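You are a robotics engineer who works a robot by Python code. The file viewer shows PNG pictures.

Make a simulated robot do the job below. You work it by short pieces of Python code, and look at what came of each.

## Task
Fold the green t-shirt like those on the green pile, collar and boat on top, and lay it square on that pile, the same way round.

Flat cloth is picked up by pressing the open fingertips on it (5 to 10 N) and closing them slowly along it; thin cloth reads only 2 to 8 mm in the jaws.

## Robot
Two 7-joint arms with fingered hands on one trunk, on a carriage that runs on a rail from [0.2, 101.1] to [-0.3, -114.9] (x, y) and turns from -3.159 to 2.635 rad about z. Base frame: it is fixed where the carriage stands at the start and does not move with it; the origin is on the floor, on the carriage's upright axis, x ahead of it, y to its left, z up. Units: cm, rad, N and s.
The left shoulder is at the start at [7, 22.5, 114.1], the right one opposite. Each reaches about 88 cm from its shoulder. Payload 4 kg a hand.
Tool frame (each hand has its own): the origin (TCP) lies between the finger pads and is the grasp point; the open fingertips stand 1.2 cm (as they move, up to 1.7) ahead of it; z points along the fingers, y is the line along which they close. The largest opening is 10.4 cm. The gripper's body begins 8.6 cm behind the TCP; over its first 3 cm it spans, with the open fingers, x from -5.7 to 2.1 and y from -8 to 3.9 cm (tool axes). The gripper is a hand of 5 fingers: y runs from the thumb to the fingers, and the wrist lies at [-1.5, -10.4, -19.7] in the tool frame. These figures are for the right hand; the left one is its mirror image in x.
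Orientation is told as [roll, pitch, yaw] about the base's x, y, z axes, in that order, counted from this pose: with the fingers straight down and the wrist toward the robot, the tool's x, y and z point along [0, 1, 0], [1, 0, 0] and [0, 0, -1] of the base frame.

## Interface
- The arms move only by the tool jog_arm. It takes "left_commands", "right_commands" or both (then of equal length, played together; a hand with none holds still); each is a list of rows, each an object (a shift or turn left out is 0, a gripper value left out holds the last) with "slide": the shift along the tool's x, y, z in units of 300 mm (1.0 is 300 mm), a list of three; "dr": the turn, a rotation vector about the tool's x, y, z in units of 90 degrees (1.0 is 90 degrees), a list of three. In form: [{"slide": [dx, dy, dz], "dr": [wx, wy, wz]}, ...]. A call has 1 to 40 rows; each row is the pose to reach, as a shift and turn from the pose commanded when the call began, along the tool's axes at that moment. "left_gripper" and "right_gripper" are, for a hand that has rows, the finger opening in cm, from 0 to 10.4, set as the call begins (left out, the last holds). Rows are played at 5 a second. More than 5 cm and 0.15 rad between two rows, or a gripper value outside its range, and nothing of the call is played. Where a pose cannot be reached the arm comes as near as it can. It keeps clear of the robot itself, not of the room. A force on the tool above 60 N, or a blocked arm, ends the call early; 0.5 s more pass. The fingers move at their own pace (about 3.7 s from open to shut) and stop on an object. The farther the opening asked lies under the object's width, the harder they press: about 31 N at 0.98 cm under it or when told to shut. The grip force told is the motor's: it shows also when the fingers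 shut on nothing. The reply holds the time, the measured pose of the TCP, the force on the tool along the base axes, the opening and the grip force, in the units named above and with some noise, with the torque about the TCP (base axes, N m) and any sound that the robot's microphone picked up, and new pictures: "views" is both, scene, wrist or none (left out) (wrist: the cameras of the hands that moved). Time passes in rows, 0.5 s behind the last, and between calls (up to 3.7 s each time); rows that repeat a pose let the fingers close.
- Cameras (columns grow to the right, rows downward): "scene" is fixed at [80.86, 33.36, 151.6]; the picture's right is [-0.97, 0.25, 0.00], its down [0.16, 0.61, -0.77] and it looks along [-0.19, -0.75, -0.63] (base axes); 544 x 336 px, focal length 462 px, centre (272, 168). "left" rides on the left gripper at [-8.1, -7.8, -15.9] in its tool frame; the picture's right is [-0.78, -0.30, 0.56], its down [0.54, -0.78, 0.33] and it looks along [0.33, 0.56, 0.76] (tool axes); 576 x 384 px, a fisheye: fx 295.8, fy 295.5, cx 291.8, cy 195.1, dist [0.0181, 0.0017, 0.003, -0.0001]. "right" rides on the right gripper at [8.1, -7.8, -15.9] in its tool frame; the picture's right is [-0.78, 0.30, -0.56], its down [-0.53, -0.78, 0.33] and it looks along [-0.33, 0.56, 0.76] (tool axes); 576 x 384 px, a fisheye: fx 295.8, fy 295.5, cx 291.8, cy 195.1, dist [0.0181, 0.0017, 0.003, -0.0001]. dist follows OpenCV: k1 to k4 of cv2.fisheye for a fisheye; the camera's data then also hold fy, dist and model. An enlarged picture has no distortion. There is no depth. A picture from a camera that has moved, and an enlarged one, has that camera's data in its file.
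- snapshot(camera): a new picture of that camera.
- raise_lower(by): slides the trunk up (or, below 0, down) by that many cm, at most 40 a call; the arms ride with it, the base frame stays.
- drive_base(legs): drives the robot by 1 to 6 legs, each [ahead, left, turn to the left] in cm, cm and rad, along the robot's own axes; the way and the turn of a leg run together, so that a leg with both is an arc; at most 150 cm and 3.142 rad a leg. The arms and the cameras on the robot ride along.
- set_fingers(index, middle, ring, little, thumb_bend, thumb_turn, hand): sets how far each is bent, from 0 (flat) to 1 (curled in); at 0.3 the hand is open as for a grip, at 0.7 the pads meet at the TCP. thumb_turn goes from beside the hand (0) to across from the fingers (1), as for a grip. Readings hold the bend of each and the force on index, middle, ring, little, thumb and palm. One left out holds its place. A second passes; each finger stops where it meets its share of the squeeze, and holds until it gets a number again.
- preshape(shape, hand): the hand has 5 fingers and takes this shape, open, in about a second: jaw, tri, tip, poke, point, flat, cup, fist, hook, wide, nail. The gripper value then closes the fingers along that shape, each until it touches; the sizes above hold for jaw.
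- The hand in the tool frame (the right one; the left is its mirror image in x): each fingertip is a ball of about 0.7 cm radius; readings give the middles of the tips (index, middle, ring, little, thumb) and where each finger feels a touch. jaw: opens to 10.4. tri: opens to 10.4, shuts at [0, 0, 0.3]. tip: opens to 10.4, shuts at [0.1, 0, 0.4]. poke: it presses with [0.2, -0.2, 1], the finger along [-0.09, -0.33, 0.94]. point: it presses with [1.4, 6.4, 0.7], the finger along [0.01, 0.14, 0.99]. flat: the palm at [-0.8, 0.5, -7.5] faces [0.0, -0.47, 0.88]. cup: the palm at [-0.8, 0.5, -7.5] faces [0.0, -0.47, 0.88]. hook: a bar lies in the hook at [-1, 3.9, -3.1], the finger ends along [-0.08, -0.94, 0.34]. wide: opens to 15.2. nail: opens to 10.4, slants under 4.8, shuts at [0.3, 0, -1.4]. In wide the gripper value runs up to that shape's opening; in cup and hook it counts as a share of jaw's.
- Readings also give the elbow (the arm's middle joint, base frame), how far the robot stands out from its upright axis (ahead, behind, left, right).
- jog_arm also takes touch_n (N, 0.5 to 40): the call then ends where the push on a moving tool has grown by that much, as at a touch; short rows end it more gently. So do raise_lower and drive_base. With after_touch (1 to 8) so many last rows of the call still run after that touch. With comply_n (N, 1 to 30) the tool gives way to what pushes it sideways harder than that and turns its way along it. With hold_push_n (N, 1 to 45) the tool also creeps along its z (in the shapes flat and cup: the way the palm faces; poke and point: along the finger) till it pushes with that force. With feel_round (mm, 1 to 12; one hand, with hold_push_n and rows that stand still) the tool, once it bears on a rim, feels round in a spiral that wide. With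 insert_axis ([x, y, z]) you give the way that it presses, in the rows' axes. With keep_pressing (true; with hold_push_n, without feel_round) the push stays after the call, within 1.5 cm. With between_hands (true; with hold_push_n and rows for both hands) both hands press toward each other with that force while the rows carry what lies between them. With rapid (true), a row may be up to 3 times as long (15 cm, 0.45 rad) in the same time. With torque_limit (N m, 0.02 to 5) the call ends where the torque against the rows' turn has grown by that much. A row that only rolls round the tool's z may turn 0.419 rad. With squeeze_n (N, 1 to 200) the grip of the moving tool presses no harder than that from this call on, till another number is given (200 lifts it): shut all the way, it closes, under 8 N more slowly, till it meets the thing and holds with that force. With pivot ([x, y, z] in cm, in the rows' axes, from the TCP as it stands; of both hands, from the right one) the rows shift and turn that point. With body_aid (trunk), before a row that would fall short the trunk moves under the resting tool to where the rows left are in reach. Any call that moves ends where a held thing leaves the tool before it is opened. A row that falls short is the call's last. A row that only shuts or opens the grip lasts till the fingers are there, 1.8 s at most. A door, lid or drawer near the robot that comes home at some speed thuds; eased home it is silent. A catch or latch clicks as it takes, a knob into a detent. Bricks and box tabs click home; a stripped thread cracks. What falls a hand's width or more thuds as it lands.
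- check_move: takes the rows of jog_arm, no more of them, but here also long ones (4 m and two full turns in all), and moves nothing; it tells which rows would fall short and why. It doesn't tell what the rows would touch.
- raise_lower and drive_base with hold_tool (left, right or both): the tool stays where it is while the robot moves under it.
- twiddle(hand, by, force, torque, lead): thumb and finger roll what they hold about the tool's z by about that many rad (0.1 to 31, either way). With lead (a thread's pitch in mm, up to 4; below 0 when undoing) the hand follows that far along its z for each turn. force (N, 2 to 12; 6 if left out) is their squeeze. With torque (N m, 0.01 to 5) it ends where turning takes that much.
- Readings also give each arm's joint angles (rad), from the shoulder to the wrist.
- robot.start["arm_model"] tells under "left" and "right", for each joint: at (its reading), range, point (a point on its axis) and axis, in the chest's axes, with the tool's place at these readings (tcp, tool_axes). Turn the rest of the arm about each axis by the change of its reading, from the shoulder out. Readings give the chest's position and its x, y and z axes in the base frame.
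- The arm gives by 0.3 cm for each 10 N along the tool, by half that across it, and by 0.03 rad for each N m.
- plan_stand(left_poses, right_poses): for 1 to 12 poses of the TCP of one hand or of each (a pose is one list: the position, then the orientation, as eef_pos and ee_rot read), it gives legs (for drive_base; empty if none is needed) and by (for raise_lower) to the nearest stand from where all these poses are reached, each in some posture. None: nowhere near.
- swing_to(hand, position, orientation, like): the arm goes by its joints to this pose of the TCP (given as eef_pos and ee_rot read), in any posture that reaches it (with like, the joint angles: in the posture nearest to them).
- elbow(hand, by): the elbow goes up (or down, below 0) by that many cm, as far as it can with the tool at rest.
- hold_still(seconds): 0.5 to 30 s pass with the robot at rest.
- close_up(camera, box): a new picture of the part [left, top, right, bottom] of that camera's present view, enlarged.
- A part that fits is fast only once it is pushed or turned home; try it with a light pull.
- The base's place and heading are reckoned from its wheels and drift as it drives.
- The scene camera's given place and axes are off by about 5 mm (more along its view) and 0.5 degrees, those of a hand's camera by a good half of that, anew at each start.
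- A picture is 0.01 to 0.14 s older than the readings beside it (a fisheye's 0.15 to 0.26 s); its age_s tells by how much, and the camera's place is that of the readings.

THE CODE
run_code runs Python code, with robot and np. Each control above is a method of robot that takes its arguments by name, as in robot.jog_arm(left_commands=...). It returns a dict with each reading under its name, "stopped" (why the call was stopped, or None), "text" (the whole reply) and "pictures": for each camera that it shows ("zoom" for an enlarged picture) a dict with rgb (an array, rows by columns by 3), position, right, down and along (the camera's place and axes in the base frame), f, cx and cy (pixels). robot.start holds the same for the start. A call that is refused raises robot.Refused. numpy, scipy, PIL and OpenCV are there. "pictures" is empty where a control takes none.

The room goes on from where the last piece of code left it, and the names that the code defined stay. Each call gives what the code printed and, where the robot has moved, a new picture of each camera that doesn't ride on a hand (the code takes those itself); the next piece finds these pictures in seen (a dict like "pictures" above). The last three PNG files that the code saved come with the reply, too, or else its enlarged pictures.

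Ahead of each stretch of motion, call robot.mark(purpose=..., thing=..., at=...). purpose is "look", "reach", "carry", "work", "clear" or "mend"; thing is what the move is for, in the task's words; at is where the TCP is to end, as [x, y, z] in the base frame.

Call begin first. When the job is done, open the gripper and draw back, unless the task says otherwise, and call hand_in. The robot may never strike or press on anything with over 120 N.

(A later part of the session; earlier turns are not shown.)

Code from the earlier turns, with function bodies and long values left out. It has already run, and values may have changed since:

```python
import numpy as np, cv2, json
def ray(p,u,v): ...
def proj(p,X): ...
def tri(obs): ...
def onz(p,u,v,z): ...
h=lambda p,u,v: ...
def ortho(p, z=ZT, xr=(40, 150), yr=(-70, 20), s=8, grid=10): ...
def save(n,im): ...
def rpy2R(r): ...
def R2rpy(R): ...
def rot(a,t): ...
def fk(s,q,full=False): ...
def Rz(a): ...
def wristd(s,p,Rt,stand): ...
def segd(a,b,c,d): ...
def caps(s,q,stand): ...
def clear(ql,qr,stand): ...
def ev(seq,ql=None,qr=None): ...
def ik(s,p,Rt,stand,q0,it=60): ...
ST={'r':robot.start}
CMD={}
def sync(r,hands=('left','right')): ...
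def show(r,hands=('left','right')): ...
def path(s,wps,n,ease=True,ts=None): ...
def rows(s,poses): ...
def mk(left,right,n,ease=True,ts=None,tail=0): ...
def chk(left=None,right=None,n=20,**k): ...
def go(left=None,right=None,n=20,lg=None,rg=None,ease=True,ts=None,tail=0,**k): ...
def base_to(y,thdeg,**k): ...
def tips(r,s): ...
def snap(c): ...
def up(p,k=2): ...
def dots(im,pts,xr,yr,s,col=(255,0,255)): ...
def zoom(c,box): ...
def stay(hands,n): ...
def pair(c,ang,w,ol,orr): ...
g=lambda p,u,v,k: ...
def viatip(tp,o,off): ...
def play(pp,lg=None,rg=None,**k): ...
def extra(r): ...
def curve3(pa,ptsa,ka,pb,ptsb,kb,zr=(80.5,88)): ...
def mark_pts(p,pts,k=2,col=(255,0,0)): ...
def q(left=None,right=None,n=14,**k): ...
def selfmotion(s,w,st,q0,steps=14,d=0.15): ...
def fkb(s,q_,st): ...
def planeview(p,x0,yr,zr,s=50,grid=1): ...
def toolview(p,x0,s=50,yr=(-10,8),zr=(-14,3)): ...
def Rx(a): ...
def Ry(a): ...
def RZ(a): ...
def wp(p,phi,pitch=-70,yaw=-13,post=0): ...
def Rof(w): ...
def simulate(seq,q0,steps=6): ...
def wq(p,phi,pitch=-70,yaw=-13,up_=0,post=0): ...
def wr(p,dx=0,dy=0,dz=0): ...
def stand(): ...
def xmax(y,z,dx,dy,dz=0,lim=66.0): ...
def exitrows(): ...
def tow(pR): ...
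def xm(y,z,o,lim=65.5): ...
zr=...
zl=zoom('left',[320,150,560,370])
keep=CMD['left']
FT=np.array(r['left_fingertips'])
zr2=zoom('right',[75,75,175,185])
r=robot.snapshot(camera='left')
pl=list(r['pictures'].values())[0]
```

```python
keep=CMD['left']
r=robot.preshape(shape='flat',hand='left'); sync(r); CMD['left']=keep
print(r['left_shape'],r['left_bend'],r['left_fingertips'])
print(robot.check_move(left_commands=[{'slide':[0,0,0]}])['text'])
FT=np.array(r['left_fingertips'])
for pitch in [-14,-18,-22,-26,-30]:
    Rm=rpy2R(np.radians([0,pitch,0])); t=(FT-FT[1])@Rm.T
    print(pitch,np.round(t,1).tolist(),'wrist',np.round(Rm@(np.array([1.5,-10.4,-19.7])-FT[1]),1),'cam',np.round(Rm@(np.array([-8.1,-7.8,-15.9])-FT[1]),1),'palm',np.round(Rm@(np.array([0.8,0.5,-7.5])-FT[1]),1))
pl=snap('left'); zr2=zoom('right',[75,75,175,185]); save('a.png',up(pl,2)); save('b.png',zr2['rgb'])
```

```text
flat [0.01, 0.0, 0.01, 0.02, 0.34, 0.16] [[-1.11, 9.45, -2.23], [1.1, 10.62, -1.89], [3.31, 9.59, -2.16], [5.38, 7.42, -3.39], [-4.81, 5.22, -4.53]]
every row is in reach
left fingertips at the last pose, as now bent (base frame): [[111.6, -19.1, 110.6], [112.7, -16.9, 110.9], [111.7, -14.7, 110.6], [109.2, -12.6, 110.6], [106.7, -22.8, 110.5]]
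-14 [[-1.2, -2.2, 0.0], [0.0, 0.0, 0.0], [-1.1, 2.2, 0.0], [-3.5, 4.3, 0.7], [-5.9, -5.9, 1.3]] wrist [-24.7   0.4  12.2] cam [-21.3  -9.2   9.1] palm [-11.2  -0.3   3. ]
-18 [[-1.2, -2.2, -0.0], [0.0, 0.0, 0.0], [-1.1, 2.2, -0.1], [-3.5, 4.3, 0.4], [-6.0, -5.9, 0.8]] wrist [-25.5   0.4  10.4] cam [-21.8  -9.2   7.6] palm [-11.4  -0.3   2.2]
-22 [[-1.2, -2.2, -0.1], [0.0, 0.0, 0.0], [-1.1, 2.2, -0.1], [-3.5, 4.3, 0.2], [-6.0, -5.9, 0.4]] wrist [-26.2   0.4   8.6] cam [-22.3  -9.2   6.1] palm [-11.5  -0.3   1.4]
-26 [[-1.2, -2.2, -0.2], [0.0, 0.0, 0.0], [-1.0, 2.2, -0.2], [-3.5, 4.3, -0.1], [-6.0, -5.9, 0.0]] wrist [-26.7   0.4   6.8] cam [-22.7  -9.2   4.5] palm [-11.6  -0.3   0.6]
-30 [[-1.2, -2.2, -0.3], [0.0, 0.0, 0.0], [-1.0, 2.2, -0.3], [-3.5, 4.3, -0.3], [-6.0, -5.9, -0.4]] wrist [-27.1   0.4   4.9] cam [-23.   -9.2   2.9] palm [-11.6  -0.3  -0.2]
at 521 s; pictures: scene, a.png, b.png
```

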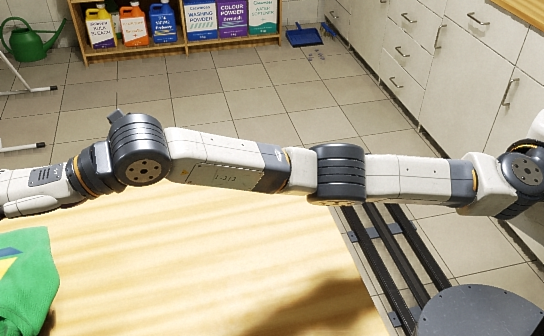

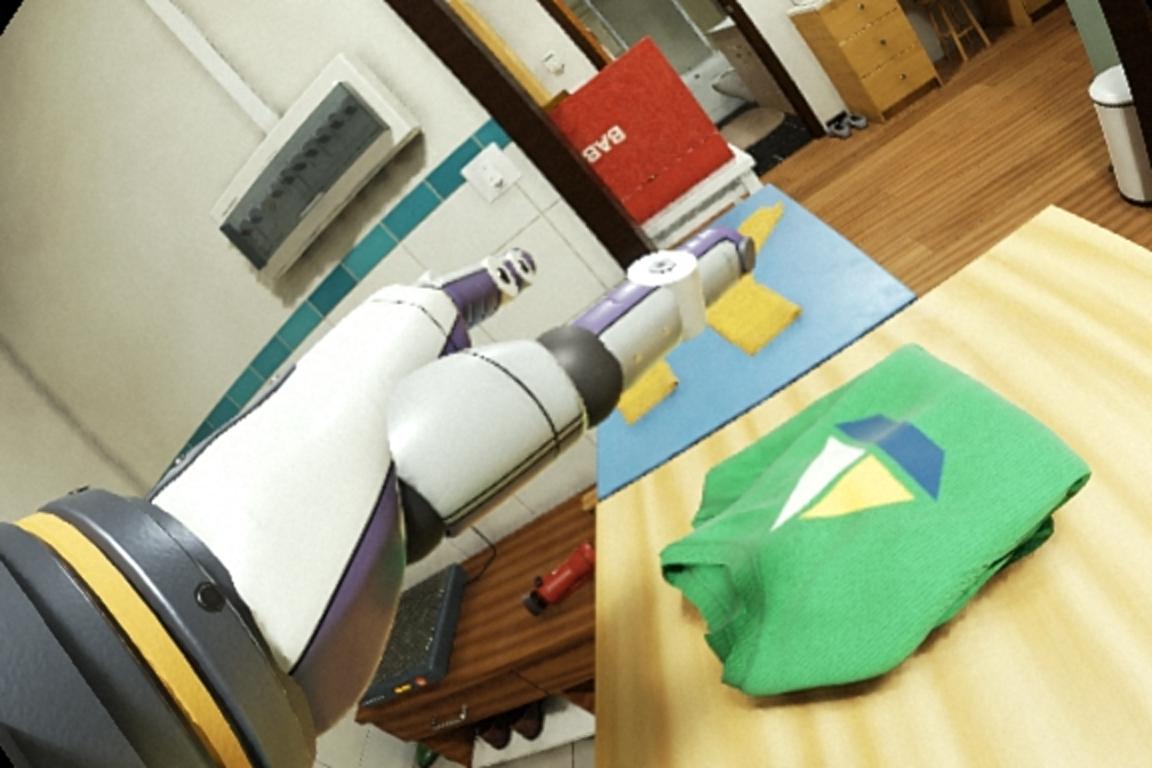

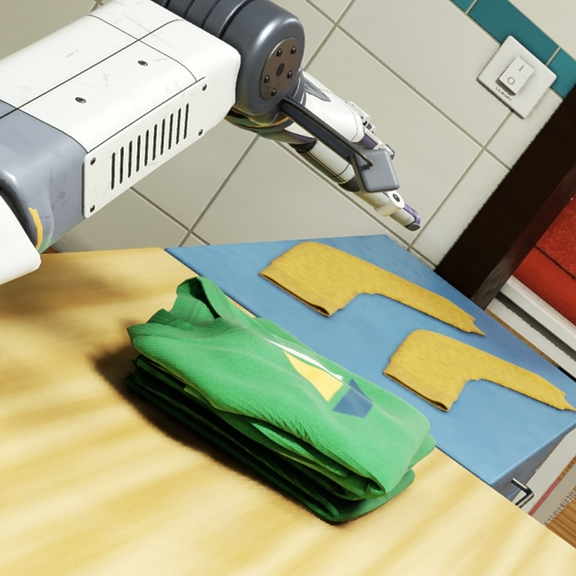

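```python
MT=FT[1].copy()
def ft(tip,pitch,yaw): return [float(v) for v in viatip(tip,(0,pitch,yaw),MT)]
def dist(w): return round(float(wristd('left',np.array(w[:3]),Rof(w),stand())),2)
PA=[ft([111.8,-19.5,101],-18,2),ft([111.2,-21.5,93],-9,4),ft([111.2,-21.5,88.6],-6,4)]
PB=[ft([112.6,-21.5,87.8],-10,2),ft([114.3,-21.5,87.8],-17,-1),ft([115.8,-21.5,87.8],-25,-4)]
print([dist(w) for w in PA],[dist(w) for w in PB])
ok=q(PA+PB,None,n=30)
if ok:
    robot.mark(purpose='reach',thing='green t-shirt',at=PA[-1][:3])
    r=go(left=PA,n=14); print(tips(r,'left'))
    robot.mark(purpose='work',thing='green t-shirt',at=PB[-1][:3])
    if r['stopped'] is None:
        r=play(stay(['left'],5),hold_push_n=3.5); print(tips(r,'left')); print(r['left_shape'])
    pl=snap('left'); zr=zoom('right',[75,110,165,190]); save('b.png',zr['rgb']); save('c.png',up(pl,2))
```

```text
[64.9, 65.48, 65.72] [65.73, 65.62, 65.79]
    ['every row is in reach']
t 524.4 stopped None base [-0.14, -18.82, -1.228] chest [-0.05, -18.72, 95.04]
  left [100.86, -23.29, 85.57] [-0.1 -6.1  4. ] F [-0.8, 0.7, 0.1] w 9.59 g 0.0 ff [0.0, 0.1, 0.0, 0.0, 0.1, 0.1] el [57.2, -22.5, 96.3]
  >> left joints allow a turn about the tool's z of: [0.175, -0.175]
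[[110.22327823 -23.78164741  88.91526586]
 [111.0778234  -21.49698739  88.66751364]
 [110.1640914  -19.33476557  89.00380312]
 [107.37551226 -17.35311802  89.64082699]
 [106.16410962 -27.05887718  90.82524367]]
t 526.0 stopped None base [-0.14, -18.82, -1.228] chest [-0.05, -18.72, 95.04]
  left [100.58, -23.29, 84.9] [-0.1 -6.1  4. ] F [-0.4, 0.7, 0.6] w 9.59 g 0.1 ff [0.0, 0.0, 0.1, 0.0, 0.1, 0.1] el [57.1, -23.1, 94.8]
  >> left_mean force: [-0.77, 0.83, 0.4]
  >> right_mean force: [0.74, 0.2, -0.59]
  >> left joints allow a turn about the tool's z of: [0.349, -0.349]
[[109.94327823 -23.78164741  88.24526586]
 [110.7978234  -21.49698739  87.99751364]
 [109.8840914  -19.33476557  88.33380312]
 [107.1843989  -17.3366808   89.0709718 ]
 [105.88410962 -27.05887718  90.15524367]]
flat
at 526 s; pictures: scene, b.png, c.png
```

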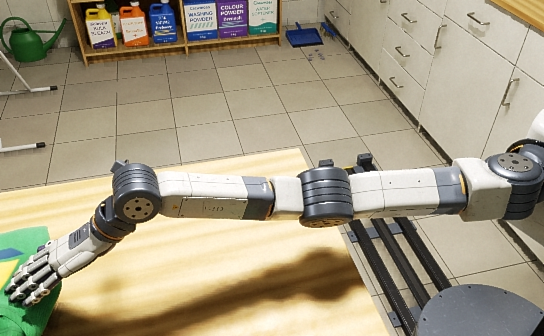

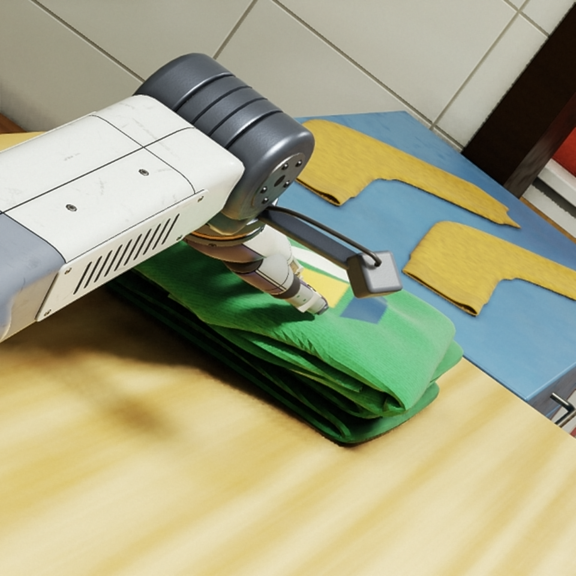

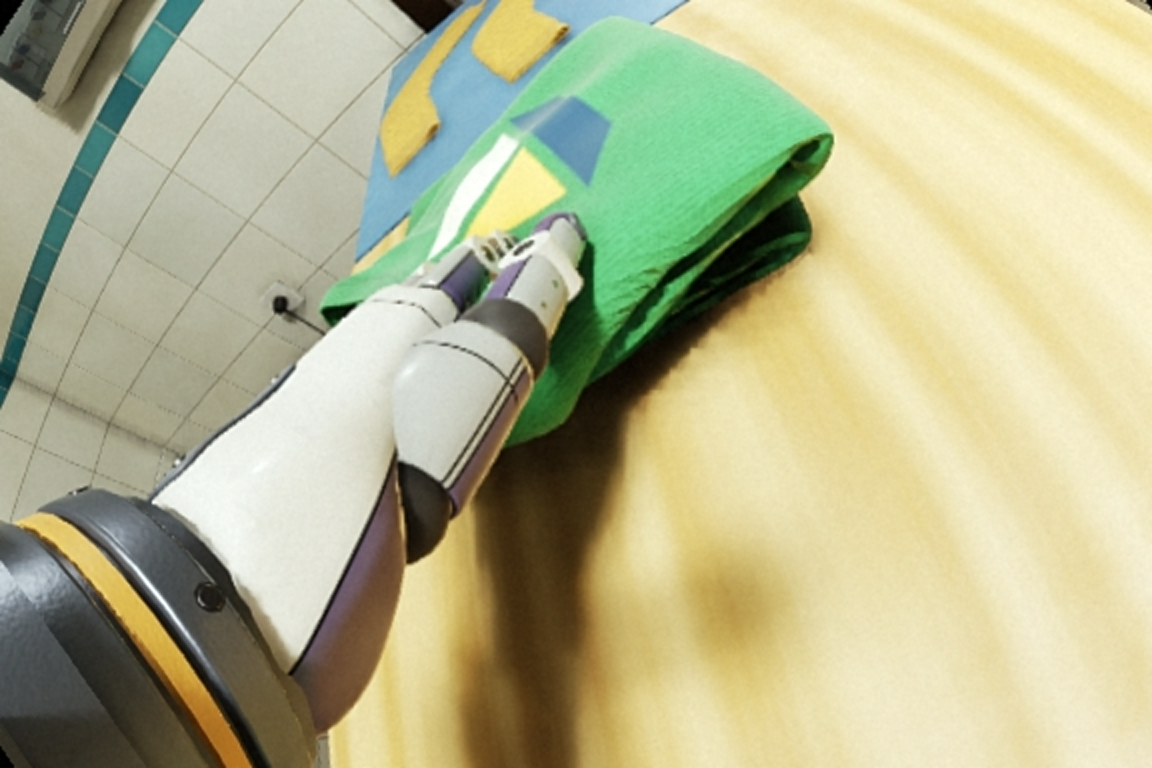

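```python
z0=88.0
PB=[ft([112.4,-21.5,z0],-10,2),ft([114.2,-21.5,z0],-17,-1),ft([115.9,-21.5,z0],-25,-4)]
print([dist(w) for w in PB]); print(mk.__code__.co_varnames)
pp=mk(PB,None,14)
pp={'left':stay(['left'],4)['left']+list(pp['left'])}
print(robot.check_move(left_commands=rows('left',pp['left']))['text'])
r=play(pp,hold_push_n=3.5); print(tips(r,'left'))
pl=snap('left'); zr=zoom('right',[75,110,165,190]); save('a.png',zoom('scene',[0,215,120,335])['rgb']); save('b.png',zr['rgb']); save('c.png',up(pl,2))
```

```text
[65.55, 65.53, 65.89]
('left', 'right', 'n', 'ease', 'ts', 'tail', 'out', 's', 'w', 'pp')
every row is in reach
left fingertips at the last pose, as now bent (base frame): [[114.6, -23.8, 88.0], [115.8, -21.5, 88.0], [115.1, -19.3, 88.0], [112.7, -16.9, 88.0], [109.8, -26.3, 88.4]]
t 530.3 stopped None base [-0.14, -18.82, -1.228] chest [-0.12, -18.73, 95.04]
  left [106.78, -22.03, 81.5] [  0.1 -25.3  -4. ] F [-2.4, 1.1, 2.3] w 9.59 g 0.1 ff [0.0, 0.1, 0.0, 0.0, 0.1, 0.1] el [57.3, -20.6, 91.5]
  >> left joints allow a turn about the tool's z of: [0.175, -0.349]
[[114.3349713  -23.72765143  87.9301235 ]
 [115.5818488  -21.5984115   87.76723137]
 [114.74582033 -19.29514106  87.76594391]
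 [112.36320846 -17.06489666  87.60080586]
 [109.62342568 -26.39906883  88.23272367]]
at 531 s; pictures: scene, a.png, b.png, c.png
```

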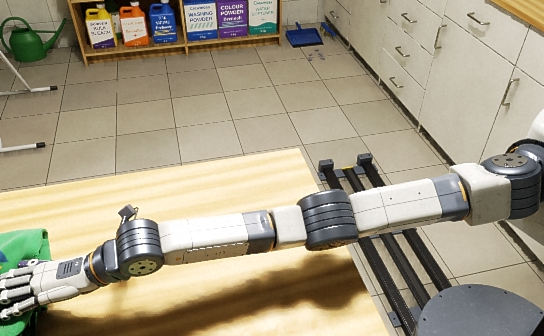

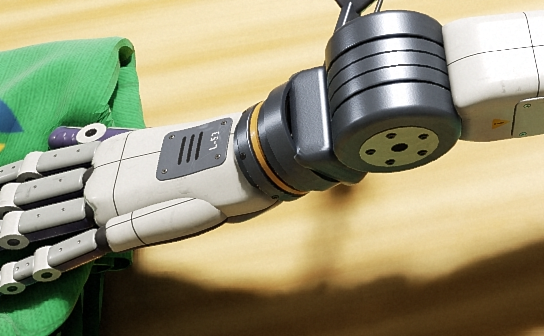

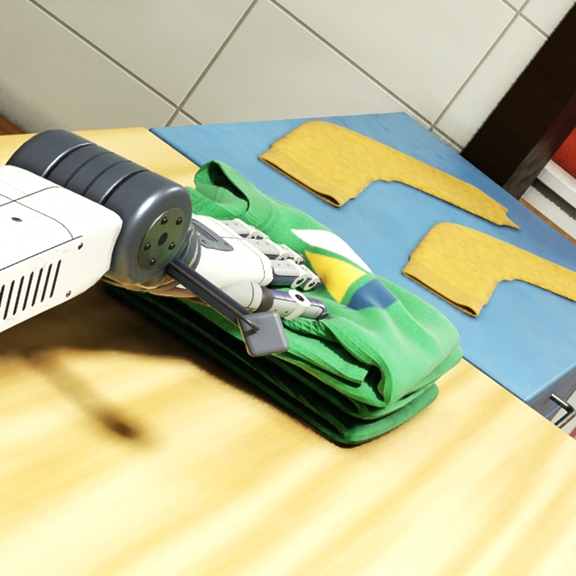

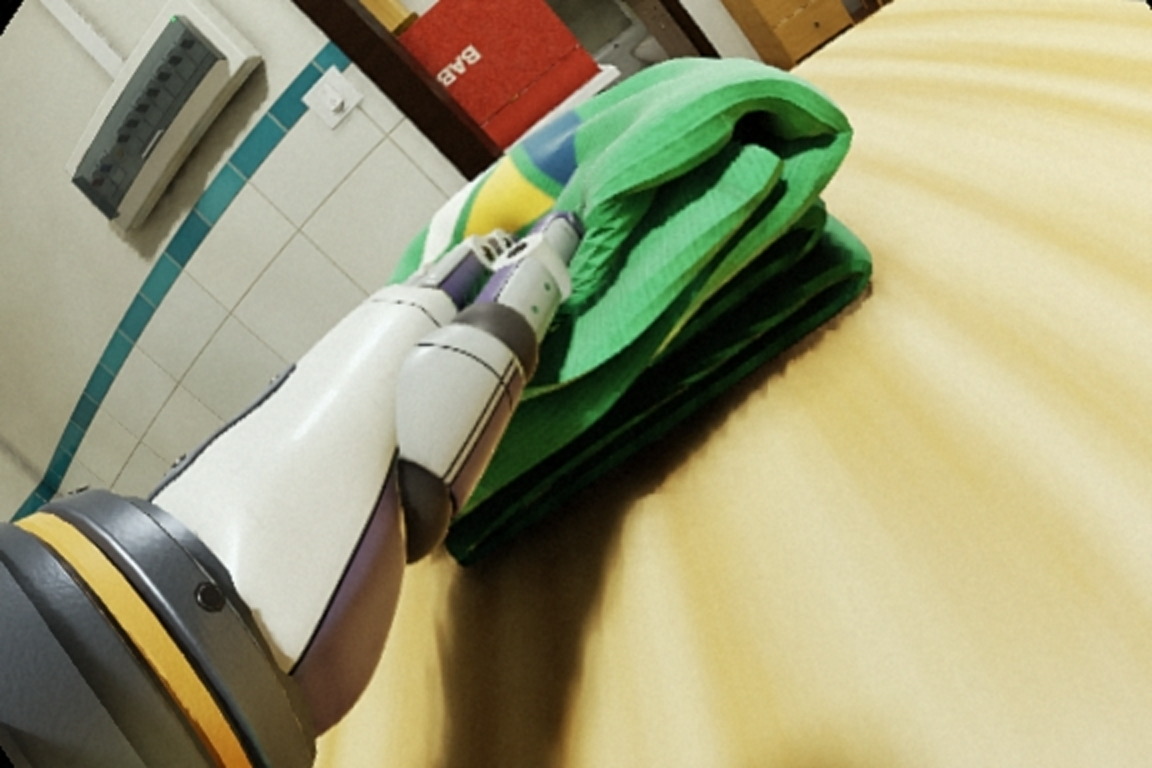

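```python
PC=[ft([115.5,-21.6,92.5],-25,-4),ft([112.5,-19,100],-17,-2),ft([109,-16,105],-10,0)]
print([dist(w) for w in PC])
robot.mark(purpose='clear',thing='green t-shirt',at=PC[-1][:3])
if q(PC,None,n=12):
    r=go(left=PC,n=12)
    pl=snap('left'); zr=zoom('right',[75,110,165,190]); zs=zoom('scene',[0,215,120,335])
    save('a.png',ortho(pl,88.5,(98,135),(-42,-4),22,5)); save('b.png',zr['rgb']); save('c.png',up(pl,2)); print(pl['position'])
```

```text
[65.66, 65.62, 66.15]
    ['left hand would fall short: row 11, 12 (row 11: the arm is stretched; short by 0.7 cm and 0.017 rad; the last pose is in reach with the trunk moved by 5.0 cm; with body_aid the robot looks for a place from which the rows are in reach)']
at 531 s; pictures: scene
```

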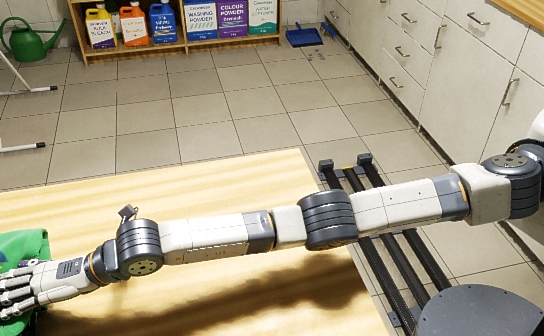

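```python
PC=[ft([115.4,-21.6,92.5],-25,-4),ft([112.2,-19.5,99],-17,-2),ft([108.3,-17,104],-10,0)]
print([dist(w) for w in PC])
robot.mark(purpose='clear',thing='green t-shirt',at=PC[-1][:3])
if q(PC,None,n=12):
    r=go(left=PC,n=12)
    pl=snap('left'); zr=zoom('right',[75,110,165,190]); zs=zoom('scene',[0,215,120,335])
    save('a.png',ortho(pl,88.5,(98,135),(-42,-4),22,5)); save('b.png',zr['rgb']); save('c.png',up(pl,2)); print(pl['position'])
```

```text
[65.56, 65.09, 65.12]
    ['every row is in reach']
t 534.6 stopped None base [-0.14, -18.82, -1.228] chest [-0.04, -18.72, 95.04]
  left [98.34, -18.08, 100.2] [ 0.2 -9.4  0. ] F [-0.5, 1.0, -0.3] w 9.59 g 0.1 ff [0.0, 0.1, 0.0, 0.0, 0.0, 0.0] el [56.4, -20.3, 103.7]
  >> left joints allow a turn about the tool's z of: [0.175, -0.524]
[ 87.98 -26.23 114.73]
at 535 s; pictures: scene, a.png, b.png, c.png
```

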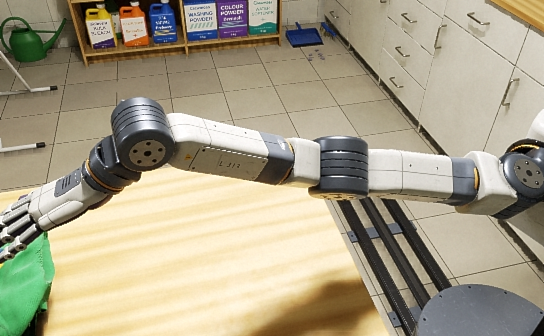

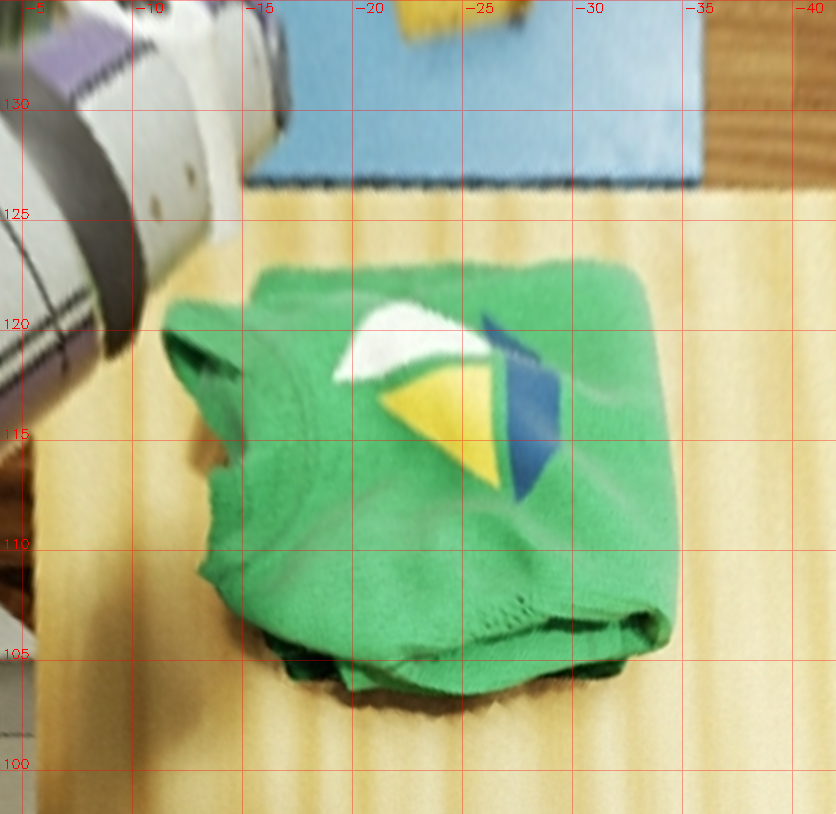

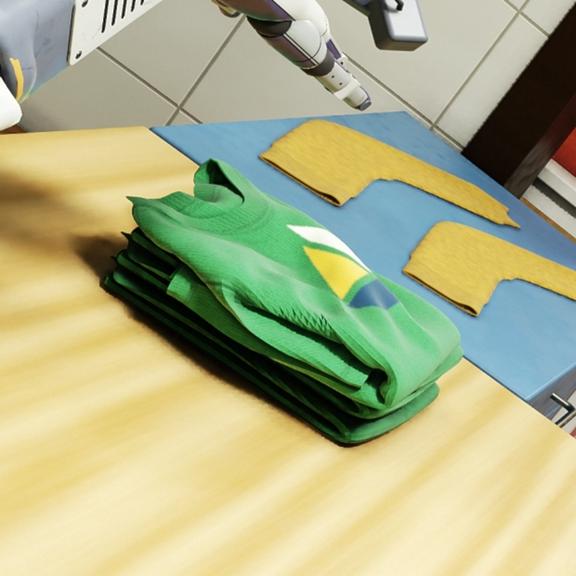

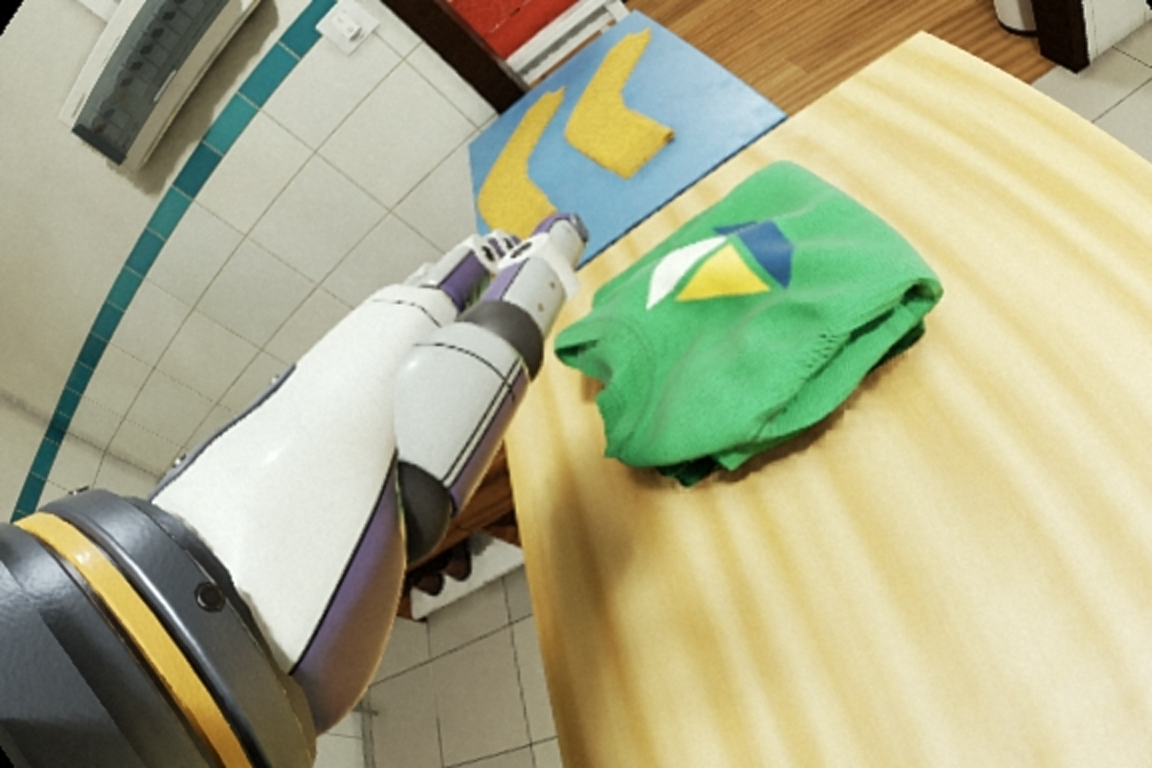

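```python
zl=zoom('left',[270,65,480,255]); save('a.png',up(zl,2))
zr1=zoom('right',[88,128,152,183]); save('b.png',up(zr1,2))
save('c.png',up(zs,2)); print(zl['rgb'].shape,zr1['rgb'].shape)
```

```text
(576, 576, 3) (576, 576, 3)
at 535 s; pictures: a.png, b.png, c.png
```

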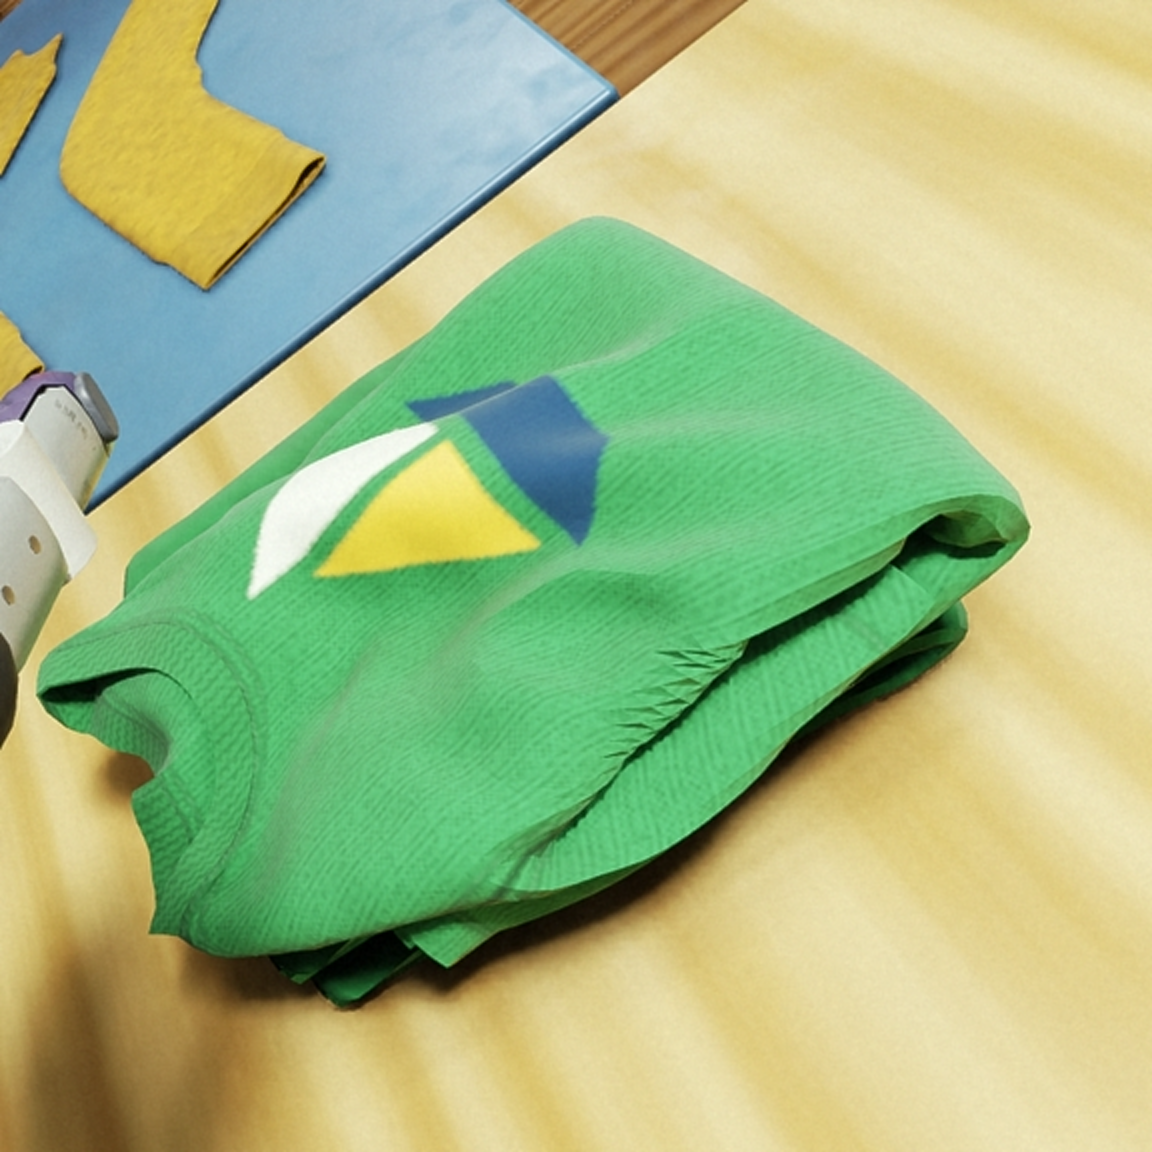

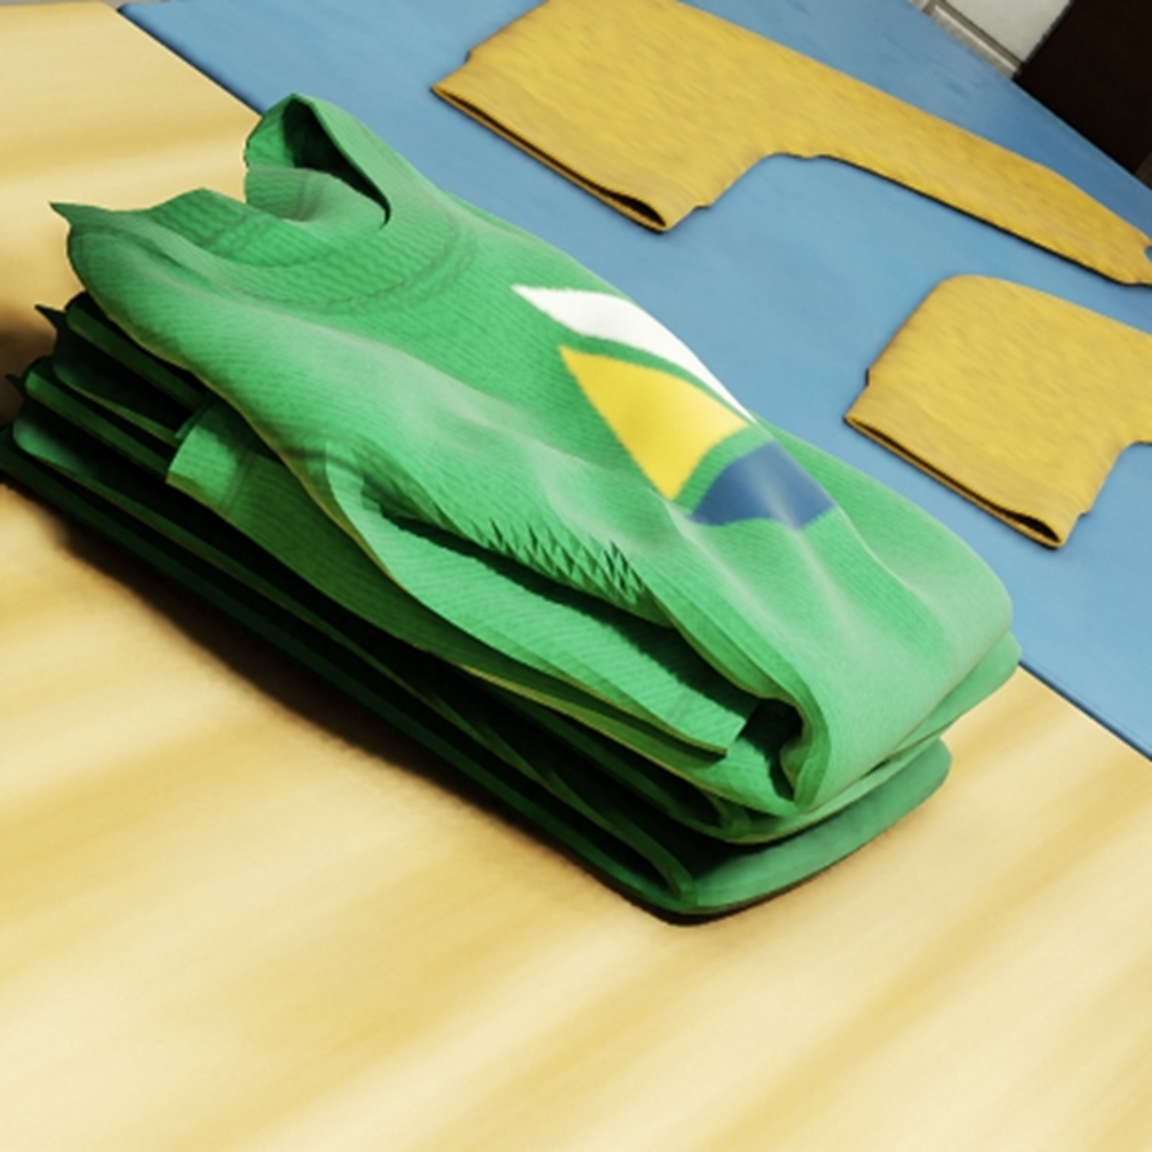

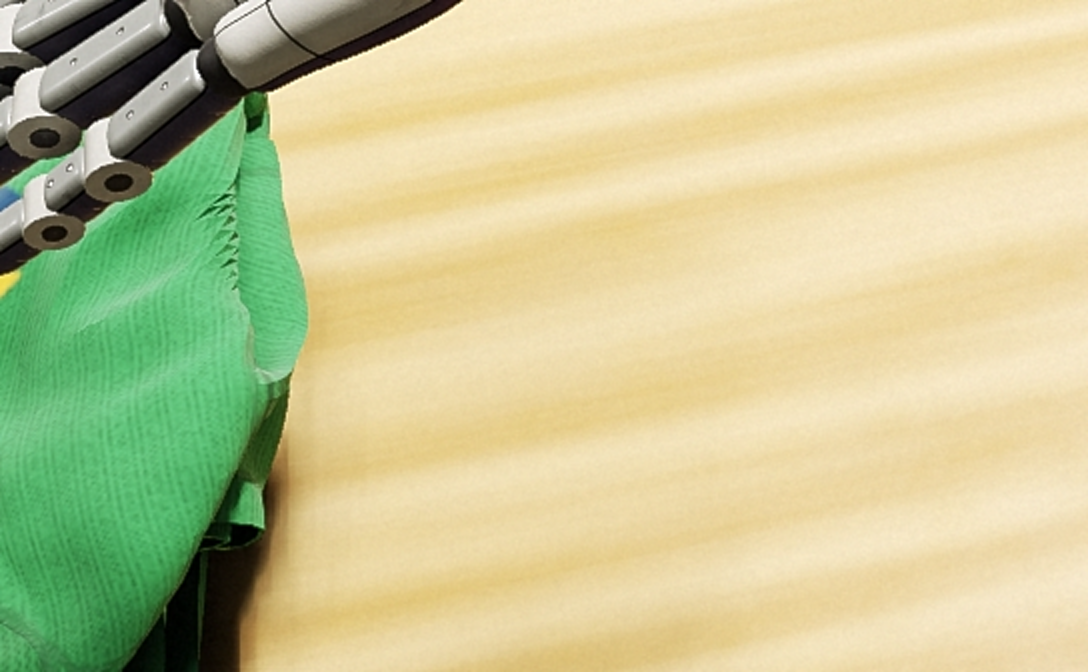

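```python
for nm,a,b,c in [('hem corner',(447,966),(167,480),(263,530)),('sleeve cuff',(893,564),(757,700),None),('sleeve cuff low',(935,600),(727,752),None),('fold near',(1029,527),(805,812),None),('collar near',(149,933),(50,204),None),('collar far',(38,680),(293,94),None),('sail tip',(249,597),(513,287),None),('yellow top',(314,576),(559,346),None),('yellow corner',(540,544),(672,499),None),('yellow mid',(447,440),(750,425),None),('hull near',(581,545),(693,520),None),('armpit',(505,885),(330,462),(262,380)),('fold far',(600,217),(1005,595),None),('pile bottom fold',(965,630),(690,908),None)]:
    ob=[g(zl,*a,2),g(zr1,*b,2)]+([g(zs,*c,2)] if c else [])
    print(nm,tri(ob))
for u,v in [(308,330),(275,150),(240,290),(200,560)]:
    print([np.round(onz(*g(zs,u,v,2),z),1).tolist() for z in (85,87,89)])
```

```text
hem corner (array([105.94, -18.69,  84.88]), [0.41, 0.35, 0.22])
sleeve cuff (array([106.16, -31.94,  89.13]), [0.05, 0.05])
sleeve cuff low (array([105.82, -32.27,  87.65]), [0.15, 0.15])
fold near (array([106.4 , -34.54,  87.26]), [0.2, 0.2])
collar near (array([109.7 , -11.95,  87.46]), [0.42, 0.42])
collar far (array([118.1 , -11.95,  90.36]), [0.55, 0.55])
sail tip (array([114.54, -19.65,  91.12]), [0.27, 0.27])
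yellow top (array([114.26, -21.4 ,  90.63]), [0.23, 0.23])
yellow corner (array([110.94, -26.51,  90.33]), [0.16, 0.16])
yellow mid (array([113.88, -26.18,  92.15]), [0.1, 0.1])
hull near (array([110.12, -27.31,  90.49]), [0.06, 0.06])
armpit (array([105.23, -21.52,  88.15]), [0.45, 0.32, 0.33])
fold far (array([120.3 , -32.66,  89.88]), [0.05, 0.05])
pile bottom fold (array([108.24, -33.45,  82.12]), [0.23, 0.23])
[[105.6, -26.0, 85.0], [104.9, -24.2, 87.0], [104.1, -22.5, 89.0]]
[[107.5, -34.3, 85.0], [106.7, -32.2, 87.0], [105.9, -30.2, 89.0]]
[[107.9, -28.2, 85.0], [107.1, -26.4, 87.0], [106.3, -24.6, 89.0]]
[[107.8, -18.0, 85.0], [107.0, -16.5, 87.0], [106.2, -14.9, 89.0]]
at 535 s; pictures: none, as the robot has not moved
```

```python
TO9=np.array([0,-5.3,0.25])
G0=[float(v) for v in viatip([103.6,-25.5,84.0],(0,-58,0),TO9)]
print(np.round(G0,1),dist(G0))
robot.mark(purpose='reach',thing='green t-shirt',at=[107.5,-25.5,87.3])
keep=CMD['left']
r=robot.preshape(shape='jaw',hand='left'); sync(r); CMD['left']=keep
print(r['left_joint angles'],r['left_elbow'])
r=robot.elbow(hand='left',by=6); sync(r); CMD['left']=keep; show(r,['left']); print(r['left_joint angles'])
st=stand(); stt=(st[0],np.degrees(st[1]),st[2])
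cur=tow(CMD['left'])
qq=simulate([(cur,stt),([103,-23,98,0,-40,0],stt),(G0,stt)],np.array(r['left_joint angles']),steps=10)
print(fkb('left',qq,stt))
```

```text
[106.2 -25.5  88.6   0.  -58.    0. ] 60.94
[2.025, 1.07, 0.3, 0.4, -0.679, -1.276, -0.162] [56.3, -20.3, 103.7]
t 537.6 stopped None base [-0.14, -18.82, -1.228] chest [-0.06, -18.71, 95.01]
  left [98.34, -18.11, 100.23] [ 0.  -9.4  0. ] F [-0.4, 0.9, -0.3] w 9.62 g 0.1 ff [0.1, 0.1, 0.1, 0.0, 0.1, 0.0] el [54.2, -20.9, 109.4]
[2.384, 0.902, 1.443, 0.398, -2.096, -1.007, -0.216]
[103 -23  98] (-18.82, np.float64(-70.35921724206509), 95.01) [ 2.88  0.91  2.35  0.99 -2.16  0.24 -1.3 ] [np.float64(0.01), np.float64(0.0)]
[106.2 -25.5  88.6] (-18.82, np.float64(-70.35921724206509), 95.01) [ 1.86  0.76  2.05  0.92 -2.76  0.54  0.53] [np.float64(0.0), np.float64(0.0)]
(array([106.19583721, -25.49987704,  88.62712447]), array([[ 4.18728622e-05,  5.29938315e-01,  8.48036190e-01],
       [ 9.99999999e-01, -1.66515223e-05, -3.89707218e-05],
       [-6.53098513e-06,  8.48036191e-01, -5.29938315e-01]]), array([[ 16.9510401 , -20.20283755,  95.01      ],
       [ 23.54376919, -17.84998331,  95.01      ],
       [ 32.55058363, -22.13390434,  97.13791311],
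       [ 54.47542783, -30.847169  , 100.86302058],
       [ 64.48485529, -29.63718727,  98.19541751],
       [ 83.9371971 , -23.99504658,  90.22652508],
       [ 89.41472247, -23.99914875,  90.70086571]]))
at 538 s; pictures: scene
```

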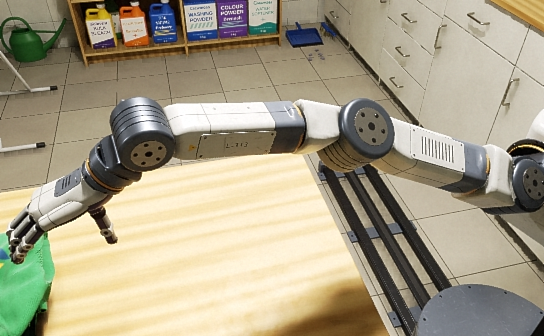

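```python
G00=[[106,-24.5,97,0,-50,0]]
if q(G00+[G0],None,n=16):
    r=go(left=G00,n=10,lg=9); print(r['left_joint angles'])
    if r['stopped'] is None and r['left_elbow'][2]>97:
        G1=[[float(v) for v in viatip([103.3,-25.5,84.6],(0,-58,0),TO9)]]
        if q(G1,None,n=7):
            r=go(left=G1,n=7); print(r['left_joint angles']); print(tips(r,'left'))
    pl=snap('left'); zr=zoom('right',[75,110,165,190]); zs=zoom('scene',[0,215,120,335])
    save('a.png',planeview(pl,106.5,(-38,-12),(79,95),s=40)); save('b.png',zs['rgb']); save('c.png',up(pl,2)); print(pl['position'])
```

```text
['every row is in reach']
t 542.3 stopped None base [-0.14, -18.82, -1.228] chest [-0.03, -18.74, 95.1]
  left [106.16, -24.55, 96.79] [  0.4 -49.5  -0.3] F [-0.8, 2.2, -1.3] w 8.99 g 0.1 ff [0.0, 0.1, 0.0, 0.0, 0.0, 0.0] el [54.4, -14.5, 109.1]
  >> left joints allow a turn about the tool's z of: [0.175, -1.047]
[2.768, 1.059, 2.569, 0.878, -2.704, 0.382, -0.918]
    ['left hand would fall short: row 3, 4, 5, 6, 7 (row 3: joint 3, 5 at its end (1 is at the shoulder); short by 0.7 cm and 0.017 rad; another posture of the arm reaches the last pose; with body_aid the robot looks for a place from which the rows are in reach)']
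[ 88.92 -32.68 101.26]
at 542 s; pictures: scene, a.png, b.png, c.png
```

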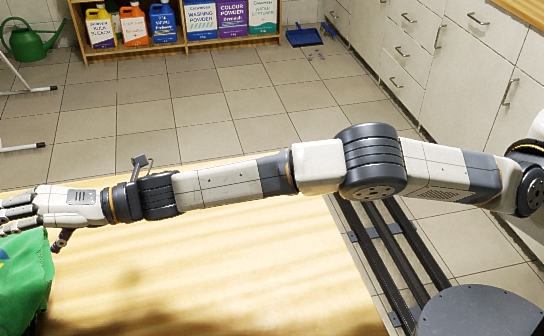

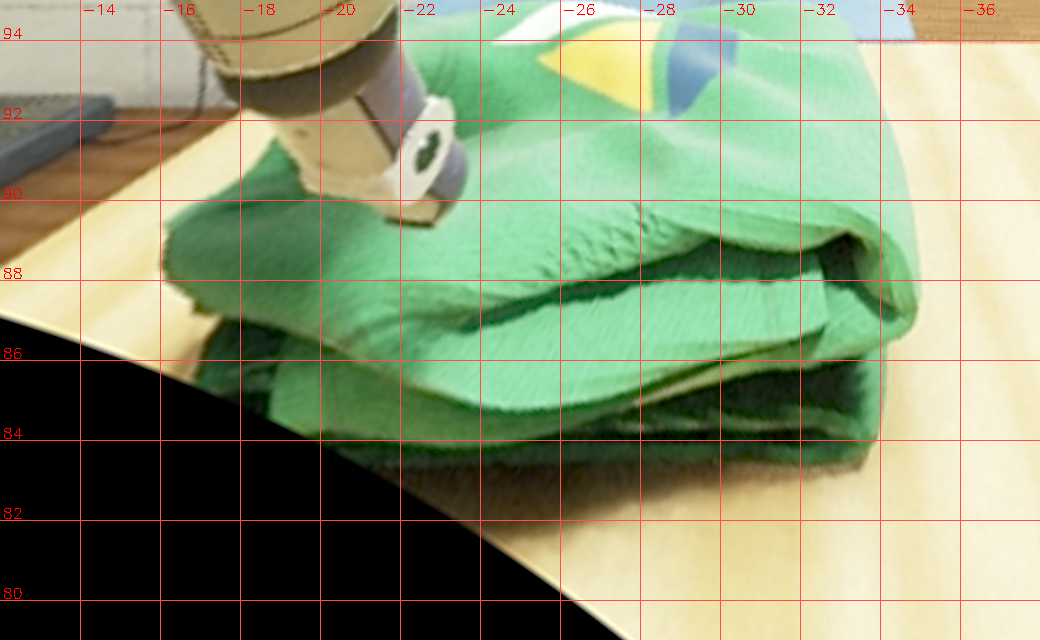

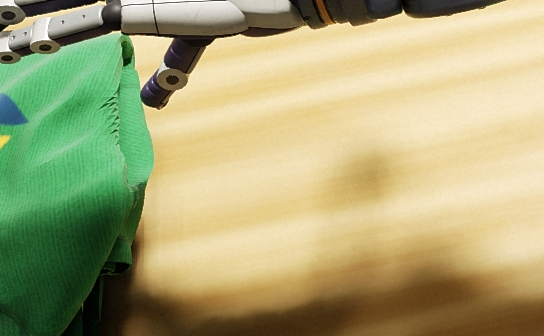

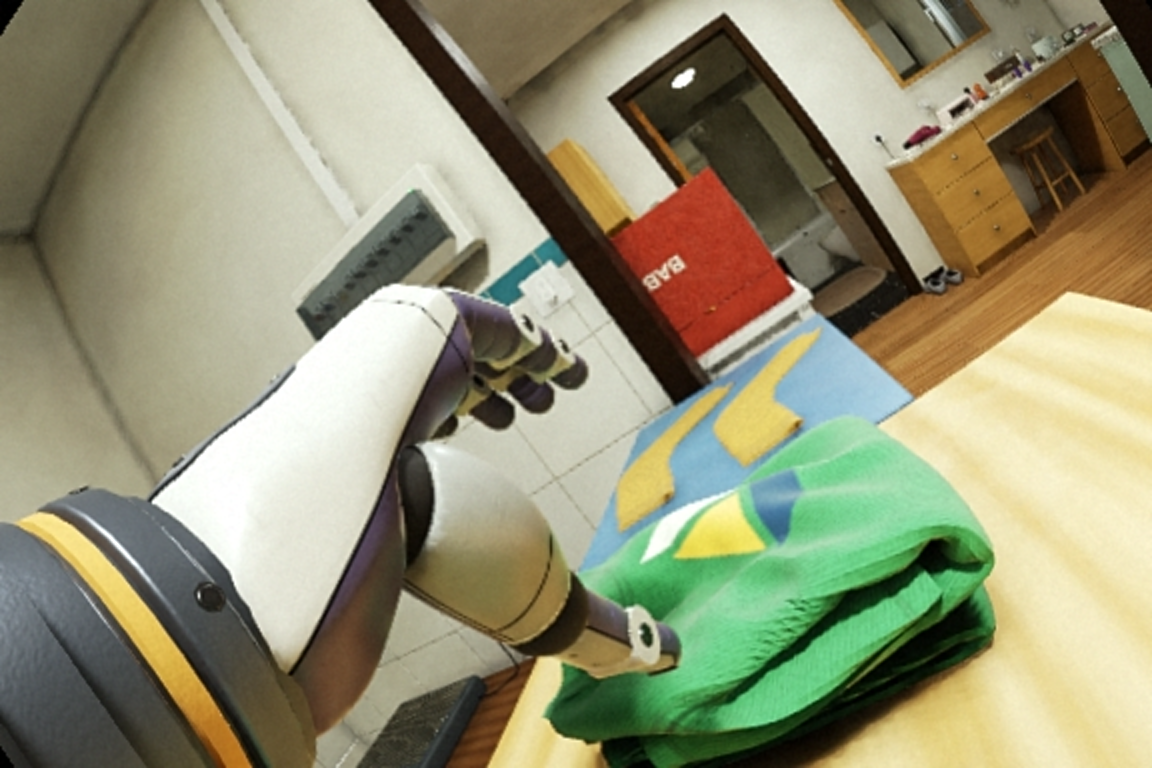

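```python
qn=np.array(ST['r']['left_joint angles'])
cur=tow(CMD['left'])
try:
    print(selfmotion('left',cur,stt,qn,steps=12,d=0.15))
except Exception as e: print(e)
G1=[float(v) for v in viatip([103.3,-25.5,83.5],(0,-58,0),TO9)]
G2=[float(v) for v in viatip([107.3,-25.5,83.3],(0,-58,0),TO9)]
G3=[107.5,-25.5,87.5,0,-60,0]; G4=[111.2,-25.5,89,0,-65,0]
for w in [G1,G2,G3,G4]: print(np.round(w,1),dist(w))
print(q([G1,G2,G3,G4],None,n=30))
```

```text
(-11, array([ 2.53,  0.9 ,  2.3 ,  0.88, -2.84,  0.3 , -0.28]), array([ 53.7, -20.5, 110.6]))
(-10, array([ 2.53,  0.9 ,  2.3 ,  0.88, -2.84,  0.3 , -0.28]), array([ 53.7, -20.5, 110.6]))
(-9, array([ 2.53,  0.9 ,  2.3 ,  0.88, -2.84,  0.3 , -0.28]), array([ 53.7, -20.5, 110.6]))
(-8, array([ 2.53,  0.9 ,  2.3 ,  0.88, -2.84,  0.3 , -0.28]), array([ 53.7, -20.5, 110.6]))
(-7, array([ 2.53,  0.9 ,  2.3 ,  0.88, -2.84,  0.3 , -0.28]), array([ 53.7, -20.5, 110.6]))
(-6, array([ 2.53,  0.9 ,  2.3 ,  0.88, -2.84,  0.3 , -0.28]), array([ 53.7, -20.5, 110.6]))
(-5, array([ 2.53,  0.9 ,  2.3 ,  0.88, -2.84,  0.3 , -0.28]), array([ 53.7, -20.5, 110.6]))
(-4, array([ 2.53,  0.9 ,  2.3 ,  0.88, -2.84,  0.3 , -0.28]), array([ 53.7, -20.5, 110.6]))
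(-3, array([ 2.53,  0.9 ,  2.3 ,  0.88, -2.84,  0.3 , -0.28]), array([ 53.7, -20.5, 110.6]))
(-2, array([ 2.56,  0.92,  2.34,  0.88, -2.81,  0.31, -0.39]), array([ 53.8, -19.6, 110.6]))
(-1, array([ 2.66,  0.98,  2.44,  0.88, -2.75,  0.34, -0.64]), array([ 54. , -17.3, 110.2]))
(0, array([ 2.76,  1.05,  2.55,  0.88, -2.71,  0.37, -0.88]), array([ 54.3, -14.9, 109.3]))
(0, array([ 2.76,  1.05,  2.55,  0.88, -2.71,  0.37, -0.88]), array([ 54.3, -14.9, 109.3]))
(1, array([ 2.76,  1.05,  2.55,  0.88, -2.71,  0.37, -0.88]), array([ 54.3, -14.9, 109.3]))
(2, array([ 2.76,  1.05,  2.55,  0.88, -2.71,  0.37, -0.88]), array([ 54.3, -14.9, 109.3]))
(3, array([ 2.76,  1.05,  2.55,  0.88, -2.71,  0.37, -0.88]), array([ 54.3, -14.9, 109.3]))
(4, array([ 2.76,  1.05,  2.55,  0.88, -2.71,  0.37, -0.88]), array([ 54.3, -14.9, 109.3]))
(5, array([ 2.76,  1.05,  2.55,  0.88, -2.71,  0.37, -0.88]), array([ 54.3, -14.9, 109.3]))
(6, array([ 2.76,  1.05,  2.55,  0.88, -2.71,  0.37, -0.88]), array([ 54.3, -14.9, 109.3]))
(7, array([ 2.76,  1.05,  2.55,  0.88, -2.71,  0.37, -0.88]), array([ 54.3, -14.9, 109.3]))
(8, array([ 2.76,  1.05,  2.55,  0.88, -2.71,  0.37, -0.88]), array([ 54.3, -14.9, 109.3]))
(9, array([ 2.76,  1.05,  2.55,  0.88, -2.71,  0.37, -0.88]), array([ 54.3, -14.9, 109.3]))
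(10, array([ 2.76,  1.05,  2.55,  0.88, -2.71,  0.37, -0.88]), array([ 54.3, -14.9, 109.3]))
(11, array([ 2.76,  1.05,  2.55,  0.88, -2.71,  0.37, -0.88]), array([ 54.3, -14.9, 109.3]))
None
[105.9 -25.5  88.1   0.  -58.    0. ] 60.69
[109.9 -25.5  87.9   0.  -58.    0. ] 64.67
[107.5 -25.5  87.5   0.  -60.    0. ] 62.37
[111.2 -25.5  89.    0.  -65.    0. ] 66.09
    ['left hand would fall short: row 5, 6, 7, 8, 9, 10, 11 (row 5: joint 3, 5 at its end (1 is at the shoulder); short by 0.9 cm and 0.017 rad; another posture of the arm reaches the last pose; with body_aid the robot looks for a place from which the rows are in reach)']
False
at 542 s; pictures: scene
```

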